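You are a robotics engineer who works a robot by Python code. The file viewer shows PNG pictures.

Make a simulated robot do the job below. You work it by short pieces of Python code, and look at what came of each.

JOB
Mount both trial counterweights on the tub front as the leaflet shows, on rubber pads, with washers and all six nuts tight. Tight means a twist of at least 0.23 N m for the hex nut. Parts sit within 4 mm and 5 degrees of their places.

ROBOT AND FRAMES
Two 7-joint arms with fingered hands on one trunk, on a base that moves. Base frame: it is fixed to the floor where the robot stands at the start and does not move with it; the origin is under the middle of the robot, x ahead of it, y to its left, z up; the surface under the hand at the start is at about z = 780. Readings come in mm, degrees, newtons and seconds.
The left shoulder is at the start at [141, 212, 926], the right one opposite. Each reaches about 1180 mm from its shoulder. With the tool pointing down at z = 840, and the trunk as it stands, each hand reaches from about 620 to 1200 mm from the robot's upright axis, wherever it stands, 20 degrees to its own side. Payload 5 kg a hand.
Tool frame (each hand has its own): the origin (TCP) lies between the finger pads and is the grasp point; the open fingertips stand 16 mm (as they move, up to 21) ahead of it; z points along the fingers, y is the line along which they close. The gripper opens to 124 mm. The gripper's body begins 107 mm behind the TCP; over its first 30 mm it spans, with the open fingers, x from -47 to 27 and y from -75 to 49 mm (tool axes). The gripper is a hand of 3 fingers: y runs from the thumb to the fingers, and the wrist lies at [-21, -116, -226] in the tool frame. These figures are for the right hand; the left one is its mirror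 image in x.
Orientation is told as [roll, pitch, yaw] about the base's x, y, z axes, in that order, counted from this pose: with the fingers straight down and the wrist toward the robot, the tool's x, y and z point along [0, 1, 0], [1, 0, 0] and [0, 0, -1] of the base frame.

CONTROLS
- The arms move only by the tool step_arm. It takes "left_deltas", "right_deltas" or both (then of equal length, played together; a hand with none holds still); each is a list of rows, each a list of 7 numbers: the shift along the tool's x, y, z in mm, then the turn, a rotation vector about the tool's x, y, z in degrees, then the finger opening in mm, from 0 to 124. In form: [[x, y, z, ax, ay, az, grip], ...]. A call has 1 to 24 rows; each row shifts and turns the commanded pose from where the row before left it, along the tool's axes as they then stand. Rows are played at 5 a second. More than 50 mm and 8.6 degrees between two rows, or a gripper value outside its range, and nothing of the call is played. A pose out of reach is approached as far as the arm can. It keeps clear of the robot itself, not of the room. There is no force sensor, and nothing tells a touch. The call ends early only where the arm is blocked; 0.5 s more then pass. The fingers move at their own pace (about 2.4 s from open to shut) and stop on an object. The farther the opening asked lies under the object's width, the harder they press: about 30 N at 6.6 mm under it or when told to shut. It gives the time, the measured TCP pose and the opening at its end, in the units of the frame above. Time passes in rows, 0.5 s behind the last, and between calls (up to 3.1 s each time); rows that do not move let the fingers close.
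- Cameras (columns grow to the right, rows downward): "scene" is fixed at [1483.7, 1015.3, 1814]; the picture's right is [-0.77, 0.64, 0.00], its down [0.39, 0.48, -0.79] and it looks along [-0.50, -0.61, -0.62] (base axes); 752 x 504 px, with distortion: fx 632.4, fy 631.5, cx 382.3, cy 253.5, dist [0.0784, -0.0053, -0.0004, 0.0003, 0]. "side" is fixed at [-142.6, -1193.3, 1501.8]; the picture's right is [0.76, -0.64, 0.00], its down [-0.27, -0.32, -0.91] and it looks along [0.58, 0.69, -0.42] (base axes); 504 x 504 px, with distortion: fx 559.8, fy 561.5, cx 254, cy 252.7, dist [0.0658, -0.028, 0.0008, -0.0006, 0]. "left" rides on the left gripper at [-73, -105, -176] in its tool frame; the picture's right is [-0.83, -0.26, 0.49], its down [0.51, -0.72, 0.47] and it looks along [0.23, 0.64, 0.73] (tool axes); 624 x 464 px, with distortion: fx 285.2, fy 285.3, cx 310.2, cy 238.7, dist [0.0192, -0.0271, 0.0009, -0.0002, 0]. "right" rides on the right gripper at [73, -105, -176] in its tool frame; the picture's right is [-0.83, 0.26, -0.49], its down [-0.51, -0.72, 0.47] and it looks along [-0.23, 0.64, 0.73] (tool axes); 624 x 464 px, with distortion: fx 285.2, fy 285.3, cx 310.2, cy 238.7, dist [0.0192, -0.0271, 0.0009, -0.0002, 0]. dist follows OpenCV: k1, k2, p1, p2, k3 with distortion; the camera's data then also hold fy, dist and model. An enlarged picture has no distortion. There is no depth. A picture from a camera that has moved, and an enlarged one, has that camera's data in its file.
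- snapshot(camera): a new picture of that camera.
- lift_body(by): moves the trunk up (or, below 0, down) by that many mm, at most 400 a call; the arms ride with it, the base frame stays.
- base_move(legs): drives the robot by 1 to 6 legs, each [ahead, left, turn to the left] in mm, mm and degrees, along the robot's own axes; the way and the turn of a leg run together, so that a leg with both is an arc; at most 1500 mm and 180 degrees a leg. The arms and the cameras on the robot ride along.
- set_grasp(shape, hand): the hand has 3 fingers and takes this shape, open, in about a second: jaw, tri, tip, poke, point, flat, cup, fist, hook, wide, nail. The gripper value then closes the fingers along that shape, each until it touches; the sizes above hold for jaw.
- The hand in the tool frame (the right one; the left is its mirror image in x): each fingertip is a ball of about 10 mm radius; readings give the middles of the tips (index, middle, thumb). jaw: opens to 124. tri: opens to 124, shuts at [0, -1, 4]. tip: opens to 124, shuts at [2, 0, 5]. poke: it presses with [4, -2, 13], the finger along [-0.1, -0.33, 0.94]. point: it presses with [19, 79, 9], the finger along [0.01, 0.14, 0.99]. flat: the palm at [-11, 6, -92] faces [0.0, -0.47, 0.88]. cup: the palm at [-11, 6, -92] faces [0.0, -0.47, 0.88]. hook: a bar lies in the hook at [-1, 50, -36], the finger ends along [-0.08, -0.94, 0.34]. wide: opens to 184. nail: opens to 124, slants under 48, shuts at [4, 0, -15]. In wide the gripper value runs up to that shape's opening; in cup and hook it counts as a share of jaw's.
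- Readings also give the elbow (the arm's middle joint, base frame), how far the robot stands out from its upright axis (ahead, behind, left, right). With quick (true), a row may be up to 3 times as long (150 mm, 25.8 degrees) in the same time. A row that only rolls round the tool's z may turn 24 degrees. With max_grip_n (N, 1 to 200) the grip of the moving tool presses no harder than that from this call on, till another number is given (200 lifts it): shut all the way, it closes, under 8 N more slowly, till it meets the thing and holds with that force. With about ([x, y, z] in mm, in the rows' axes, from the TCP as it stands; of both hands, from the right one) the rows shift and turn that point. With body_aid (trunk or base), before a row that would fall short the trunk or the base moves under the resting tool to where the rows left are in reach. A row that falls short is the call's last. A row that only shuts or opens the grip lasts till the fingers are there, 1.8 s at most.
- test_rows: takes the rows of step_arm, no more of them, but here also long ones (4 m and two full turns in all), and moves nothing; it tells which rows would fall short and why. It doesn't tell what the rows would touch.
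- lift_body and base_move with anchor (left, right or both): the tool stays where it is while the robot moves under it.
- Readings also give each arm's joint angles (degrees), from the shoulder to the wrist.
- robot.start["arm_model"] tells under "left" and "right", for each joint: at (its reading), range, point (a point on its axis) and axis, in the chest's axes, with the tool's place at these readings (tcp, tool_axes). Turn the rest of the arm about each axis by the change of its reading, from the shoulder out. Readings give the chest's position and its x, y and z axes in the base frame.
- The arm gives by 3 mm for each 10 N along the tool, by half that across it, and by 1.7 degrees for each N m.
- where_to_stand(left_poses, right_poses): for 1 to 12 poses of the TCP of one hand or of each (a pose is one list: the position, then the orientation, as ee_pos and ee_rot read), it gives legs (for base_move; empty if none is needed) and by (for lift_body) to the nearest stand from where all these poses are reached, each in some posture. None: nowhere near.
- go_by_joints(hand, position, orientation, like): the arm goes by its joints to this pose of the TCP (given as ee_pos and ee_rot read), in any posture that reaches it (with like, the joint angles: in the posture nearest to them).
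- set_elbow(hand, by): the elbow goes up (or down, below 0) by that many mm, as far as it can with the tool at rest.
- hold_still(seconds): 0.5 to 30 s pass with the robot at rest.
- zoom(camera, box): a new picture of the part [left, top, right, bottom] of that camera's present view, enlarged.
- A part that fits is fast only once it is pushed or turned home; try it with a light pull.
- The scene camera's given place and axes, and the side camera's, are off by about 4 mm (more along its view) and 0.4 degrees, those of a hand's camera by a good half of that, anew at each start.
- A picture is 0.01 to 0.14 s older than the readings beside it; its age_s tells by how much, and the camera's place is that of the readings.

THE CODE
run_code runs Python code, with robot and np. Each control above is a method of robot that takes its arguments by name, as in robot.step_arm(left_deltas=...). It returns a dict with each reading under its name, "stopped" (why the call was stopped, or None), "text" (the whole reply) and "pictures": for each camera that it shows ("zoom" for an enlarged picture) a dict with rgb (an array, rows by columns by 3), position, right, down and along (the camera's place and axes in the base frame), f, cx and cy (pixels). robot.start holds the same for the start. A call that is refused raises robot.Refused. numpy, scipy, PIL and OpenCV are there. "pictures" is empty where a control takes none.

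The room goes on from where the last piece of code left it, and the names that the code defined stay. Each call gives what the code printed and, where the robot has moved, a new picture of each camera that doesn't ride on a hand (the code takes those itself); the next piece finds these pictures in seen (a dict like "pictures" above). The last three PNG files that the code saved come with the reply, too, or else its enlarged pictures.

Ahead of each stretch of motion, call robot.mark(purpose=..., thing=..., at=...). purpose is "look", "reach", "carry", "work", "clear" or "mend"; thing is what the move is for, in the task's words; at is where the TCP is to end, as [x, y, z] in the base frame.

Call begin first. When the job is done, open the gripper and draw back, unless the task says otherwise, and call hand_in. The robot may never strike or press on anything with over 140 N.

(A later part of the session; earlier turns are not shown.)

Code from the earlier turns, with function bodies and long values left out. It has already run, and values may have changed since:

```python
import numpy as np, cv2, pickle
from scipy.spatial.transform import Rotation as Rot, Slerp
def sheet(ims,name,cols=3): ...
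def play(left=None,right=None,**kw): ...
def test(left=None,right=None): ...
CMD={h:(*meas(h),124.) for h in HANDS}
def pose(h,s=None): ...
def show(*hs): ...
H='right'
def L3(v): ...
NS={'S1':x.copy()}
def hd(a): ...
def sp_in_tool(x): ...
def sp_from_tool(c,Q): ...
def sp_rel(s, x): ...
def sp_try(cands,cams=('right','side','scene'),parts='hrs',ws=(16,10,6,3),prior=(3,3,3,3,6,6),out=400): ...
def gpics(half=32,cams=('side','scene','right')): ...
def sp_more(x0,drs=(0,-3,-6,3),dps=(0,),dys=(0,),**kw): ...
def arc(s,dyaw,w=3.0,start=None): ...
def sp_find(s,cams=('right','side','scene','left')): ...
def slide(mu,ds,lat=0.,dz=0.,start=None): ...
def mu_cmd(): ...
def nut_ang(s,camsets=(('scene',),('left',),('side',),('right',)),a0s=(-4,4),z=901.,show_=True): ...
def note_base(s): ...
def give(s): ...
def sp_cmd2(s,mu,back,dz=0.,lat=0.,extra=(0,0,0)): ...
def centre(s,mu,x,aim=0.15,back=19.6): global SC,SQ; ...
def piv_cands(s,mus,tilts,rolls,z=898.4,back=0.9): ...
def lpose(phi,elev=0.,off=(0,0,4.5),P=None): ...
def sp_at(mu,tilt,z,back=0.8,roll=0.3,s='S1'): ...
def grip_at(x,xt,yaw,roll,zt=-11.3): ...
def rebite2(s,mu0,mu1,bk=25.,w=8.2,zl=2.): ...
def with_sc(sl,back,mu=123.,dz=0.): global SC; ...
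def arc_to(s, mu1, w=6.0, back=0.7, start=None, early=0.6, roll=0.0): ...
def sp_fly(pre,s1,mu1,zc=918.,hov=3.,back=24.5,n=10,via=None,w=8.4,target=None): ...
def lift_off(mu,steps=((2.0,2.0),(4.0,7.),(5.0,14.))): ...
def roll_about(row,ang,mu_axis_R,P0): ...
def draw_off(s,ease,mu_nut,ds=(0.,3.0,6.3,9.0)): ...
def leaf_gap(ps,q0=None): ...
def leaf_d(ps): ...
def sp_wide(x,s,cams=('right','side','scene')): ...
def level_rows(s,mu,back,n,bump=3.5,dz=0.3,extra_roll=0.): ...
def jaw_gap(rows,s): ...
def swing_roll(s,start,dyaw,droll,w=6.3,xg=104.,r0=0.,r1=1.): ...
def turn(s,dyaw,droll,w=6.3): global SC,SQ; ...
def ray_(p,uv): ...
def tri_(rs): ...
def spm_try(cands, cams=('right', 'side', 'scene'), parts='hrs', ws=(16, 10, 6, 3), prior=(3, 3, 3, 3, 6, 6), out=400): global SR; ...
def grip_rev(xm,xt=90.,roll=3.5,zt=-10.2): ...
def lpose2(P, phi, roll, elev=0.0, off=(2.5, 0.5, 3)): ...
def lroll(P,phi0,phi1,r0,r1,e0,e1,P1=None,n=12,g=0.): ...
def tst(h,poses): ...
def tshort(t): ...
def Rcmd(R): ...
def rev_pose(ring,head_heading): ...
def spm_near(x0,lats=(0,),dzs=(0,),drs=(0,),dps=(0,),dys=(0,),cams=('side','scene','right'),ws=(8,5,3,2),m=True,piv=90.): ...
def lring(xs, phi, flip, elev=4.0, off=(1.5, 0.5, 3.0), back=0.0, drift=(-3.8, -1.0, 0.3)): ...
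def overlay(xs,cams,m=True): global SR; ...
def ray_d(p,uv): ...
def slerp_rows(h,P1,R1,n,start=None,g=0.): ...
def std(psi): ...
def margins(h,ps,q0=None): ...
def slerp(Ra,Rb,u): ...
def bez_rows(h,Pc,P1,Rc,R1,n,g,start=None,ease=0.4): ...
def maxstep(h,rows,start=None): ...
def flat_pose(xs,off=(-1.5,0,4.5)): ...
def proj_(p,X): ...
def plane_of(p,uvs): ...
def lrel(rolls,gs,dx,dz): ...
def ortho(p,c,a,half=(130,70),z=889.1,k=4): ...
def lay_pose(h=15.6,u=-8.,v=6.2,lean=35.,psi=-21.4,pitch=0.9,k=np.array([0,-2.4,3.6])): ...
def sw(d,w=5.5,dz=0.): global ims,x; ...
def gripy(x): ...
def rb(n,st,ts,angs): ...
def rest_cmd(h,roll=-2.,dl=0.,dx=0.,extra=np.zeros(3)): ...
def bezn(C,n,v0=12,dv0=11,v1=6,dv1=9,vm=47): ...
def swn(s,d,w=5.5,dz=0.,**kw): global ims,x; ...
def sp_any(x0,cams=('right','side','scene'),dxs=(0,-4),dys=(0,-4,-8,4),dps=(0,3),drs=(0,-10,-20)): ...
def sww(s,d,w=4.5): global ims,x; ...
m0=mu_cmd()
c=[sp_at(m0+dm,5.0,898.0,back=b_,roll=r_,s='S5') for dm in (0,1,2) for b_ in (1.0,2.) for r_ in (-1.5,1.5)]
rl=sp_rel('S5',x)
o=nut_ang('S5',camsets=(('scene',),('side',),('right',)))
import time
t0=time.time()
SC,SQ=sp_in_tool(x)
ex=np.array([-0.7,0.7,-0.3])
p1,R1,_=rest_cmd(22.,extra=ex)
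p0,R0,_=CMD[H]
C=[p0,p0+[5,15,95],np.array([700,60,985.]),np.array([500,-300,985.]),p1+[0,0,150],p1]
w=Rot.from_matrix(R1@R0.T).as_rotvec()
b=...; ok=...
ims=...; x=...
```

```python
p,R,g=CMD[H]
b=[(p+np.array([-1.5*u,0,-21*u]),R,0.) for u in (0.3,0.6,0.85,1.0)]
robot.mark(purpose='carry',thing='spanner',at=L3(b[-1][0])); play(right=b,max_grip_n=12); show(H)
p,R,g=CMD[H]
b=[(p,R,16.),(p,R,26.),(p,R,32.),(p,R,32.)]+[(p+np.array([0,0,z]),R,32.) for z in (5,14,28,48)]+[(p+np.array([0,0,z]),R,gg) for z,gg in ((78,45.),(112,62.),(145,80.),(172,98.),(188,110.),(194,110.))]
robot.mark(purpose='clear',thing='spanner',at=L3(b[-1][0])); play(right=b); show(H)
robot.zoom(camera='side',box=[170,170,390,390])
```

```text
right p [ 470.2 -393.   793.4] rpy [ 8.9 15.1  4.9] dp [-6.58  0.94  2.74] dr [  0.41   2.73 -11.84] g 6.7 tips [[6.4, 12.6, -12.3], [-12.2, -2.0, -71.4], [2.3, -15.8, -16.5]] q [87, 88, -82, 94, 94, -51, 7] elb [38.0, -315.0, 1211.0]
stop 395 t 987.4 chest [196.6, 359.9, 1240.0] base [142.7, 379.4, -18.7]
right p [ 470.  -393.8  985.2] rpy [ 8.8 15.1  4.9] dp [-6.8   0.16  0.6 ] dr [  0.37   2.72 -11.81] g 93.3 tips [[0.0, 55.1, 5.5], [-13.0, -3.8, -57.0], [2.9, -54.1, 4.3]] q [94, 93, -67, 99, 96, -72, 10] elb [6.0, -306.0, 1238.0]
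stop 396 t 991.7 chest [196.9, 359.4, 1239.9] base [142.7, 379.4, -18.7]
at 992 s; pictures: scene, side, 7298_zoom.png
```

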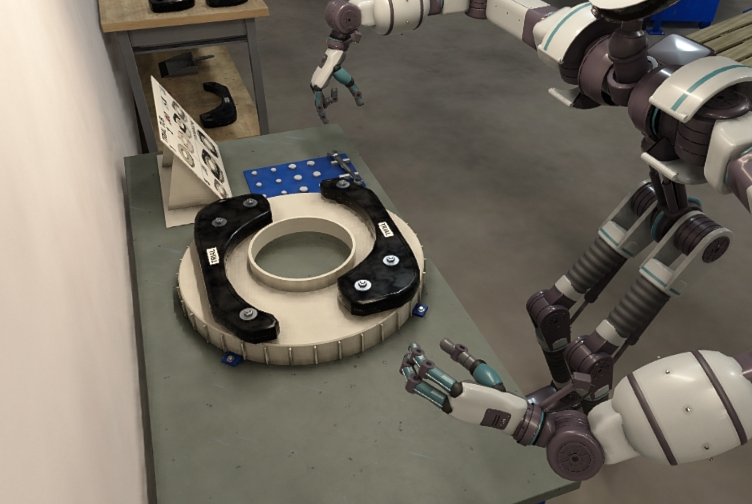

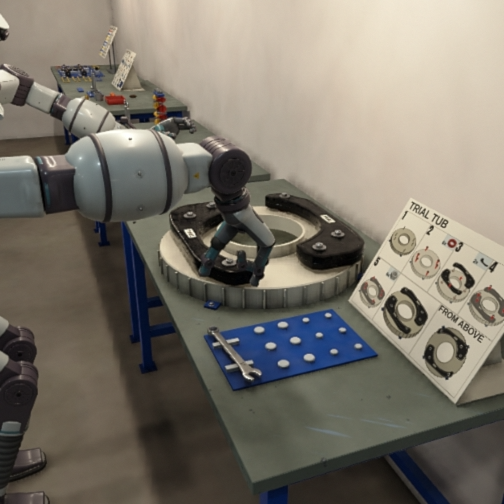

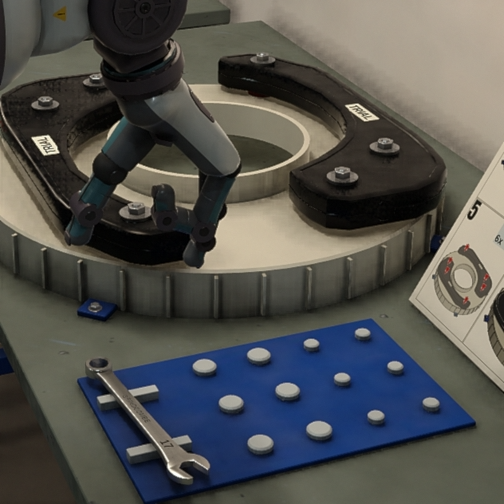

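Request:
hand_in()

```text
Handed in.
```

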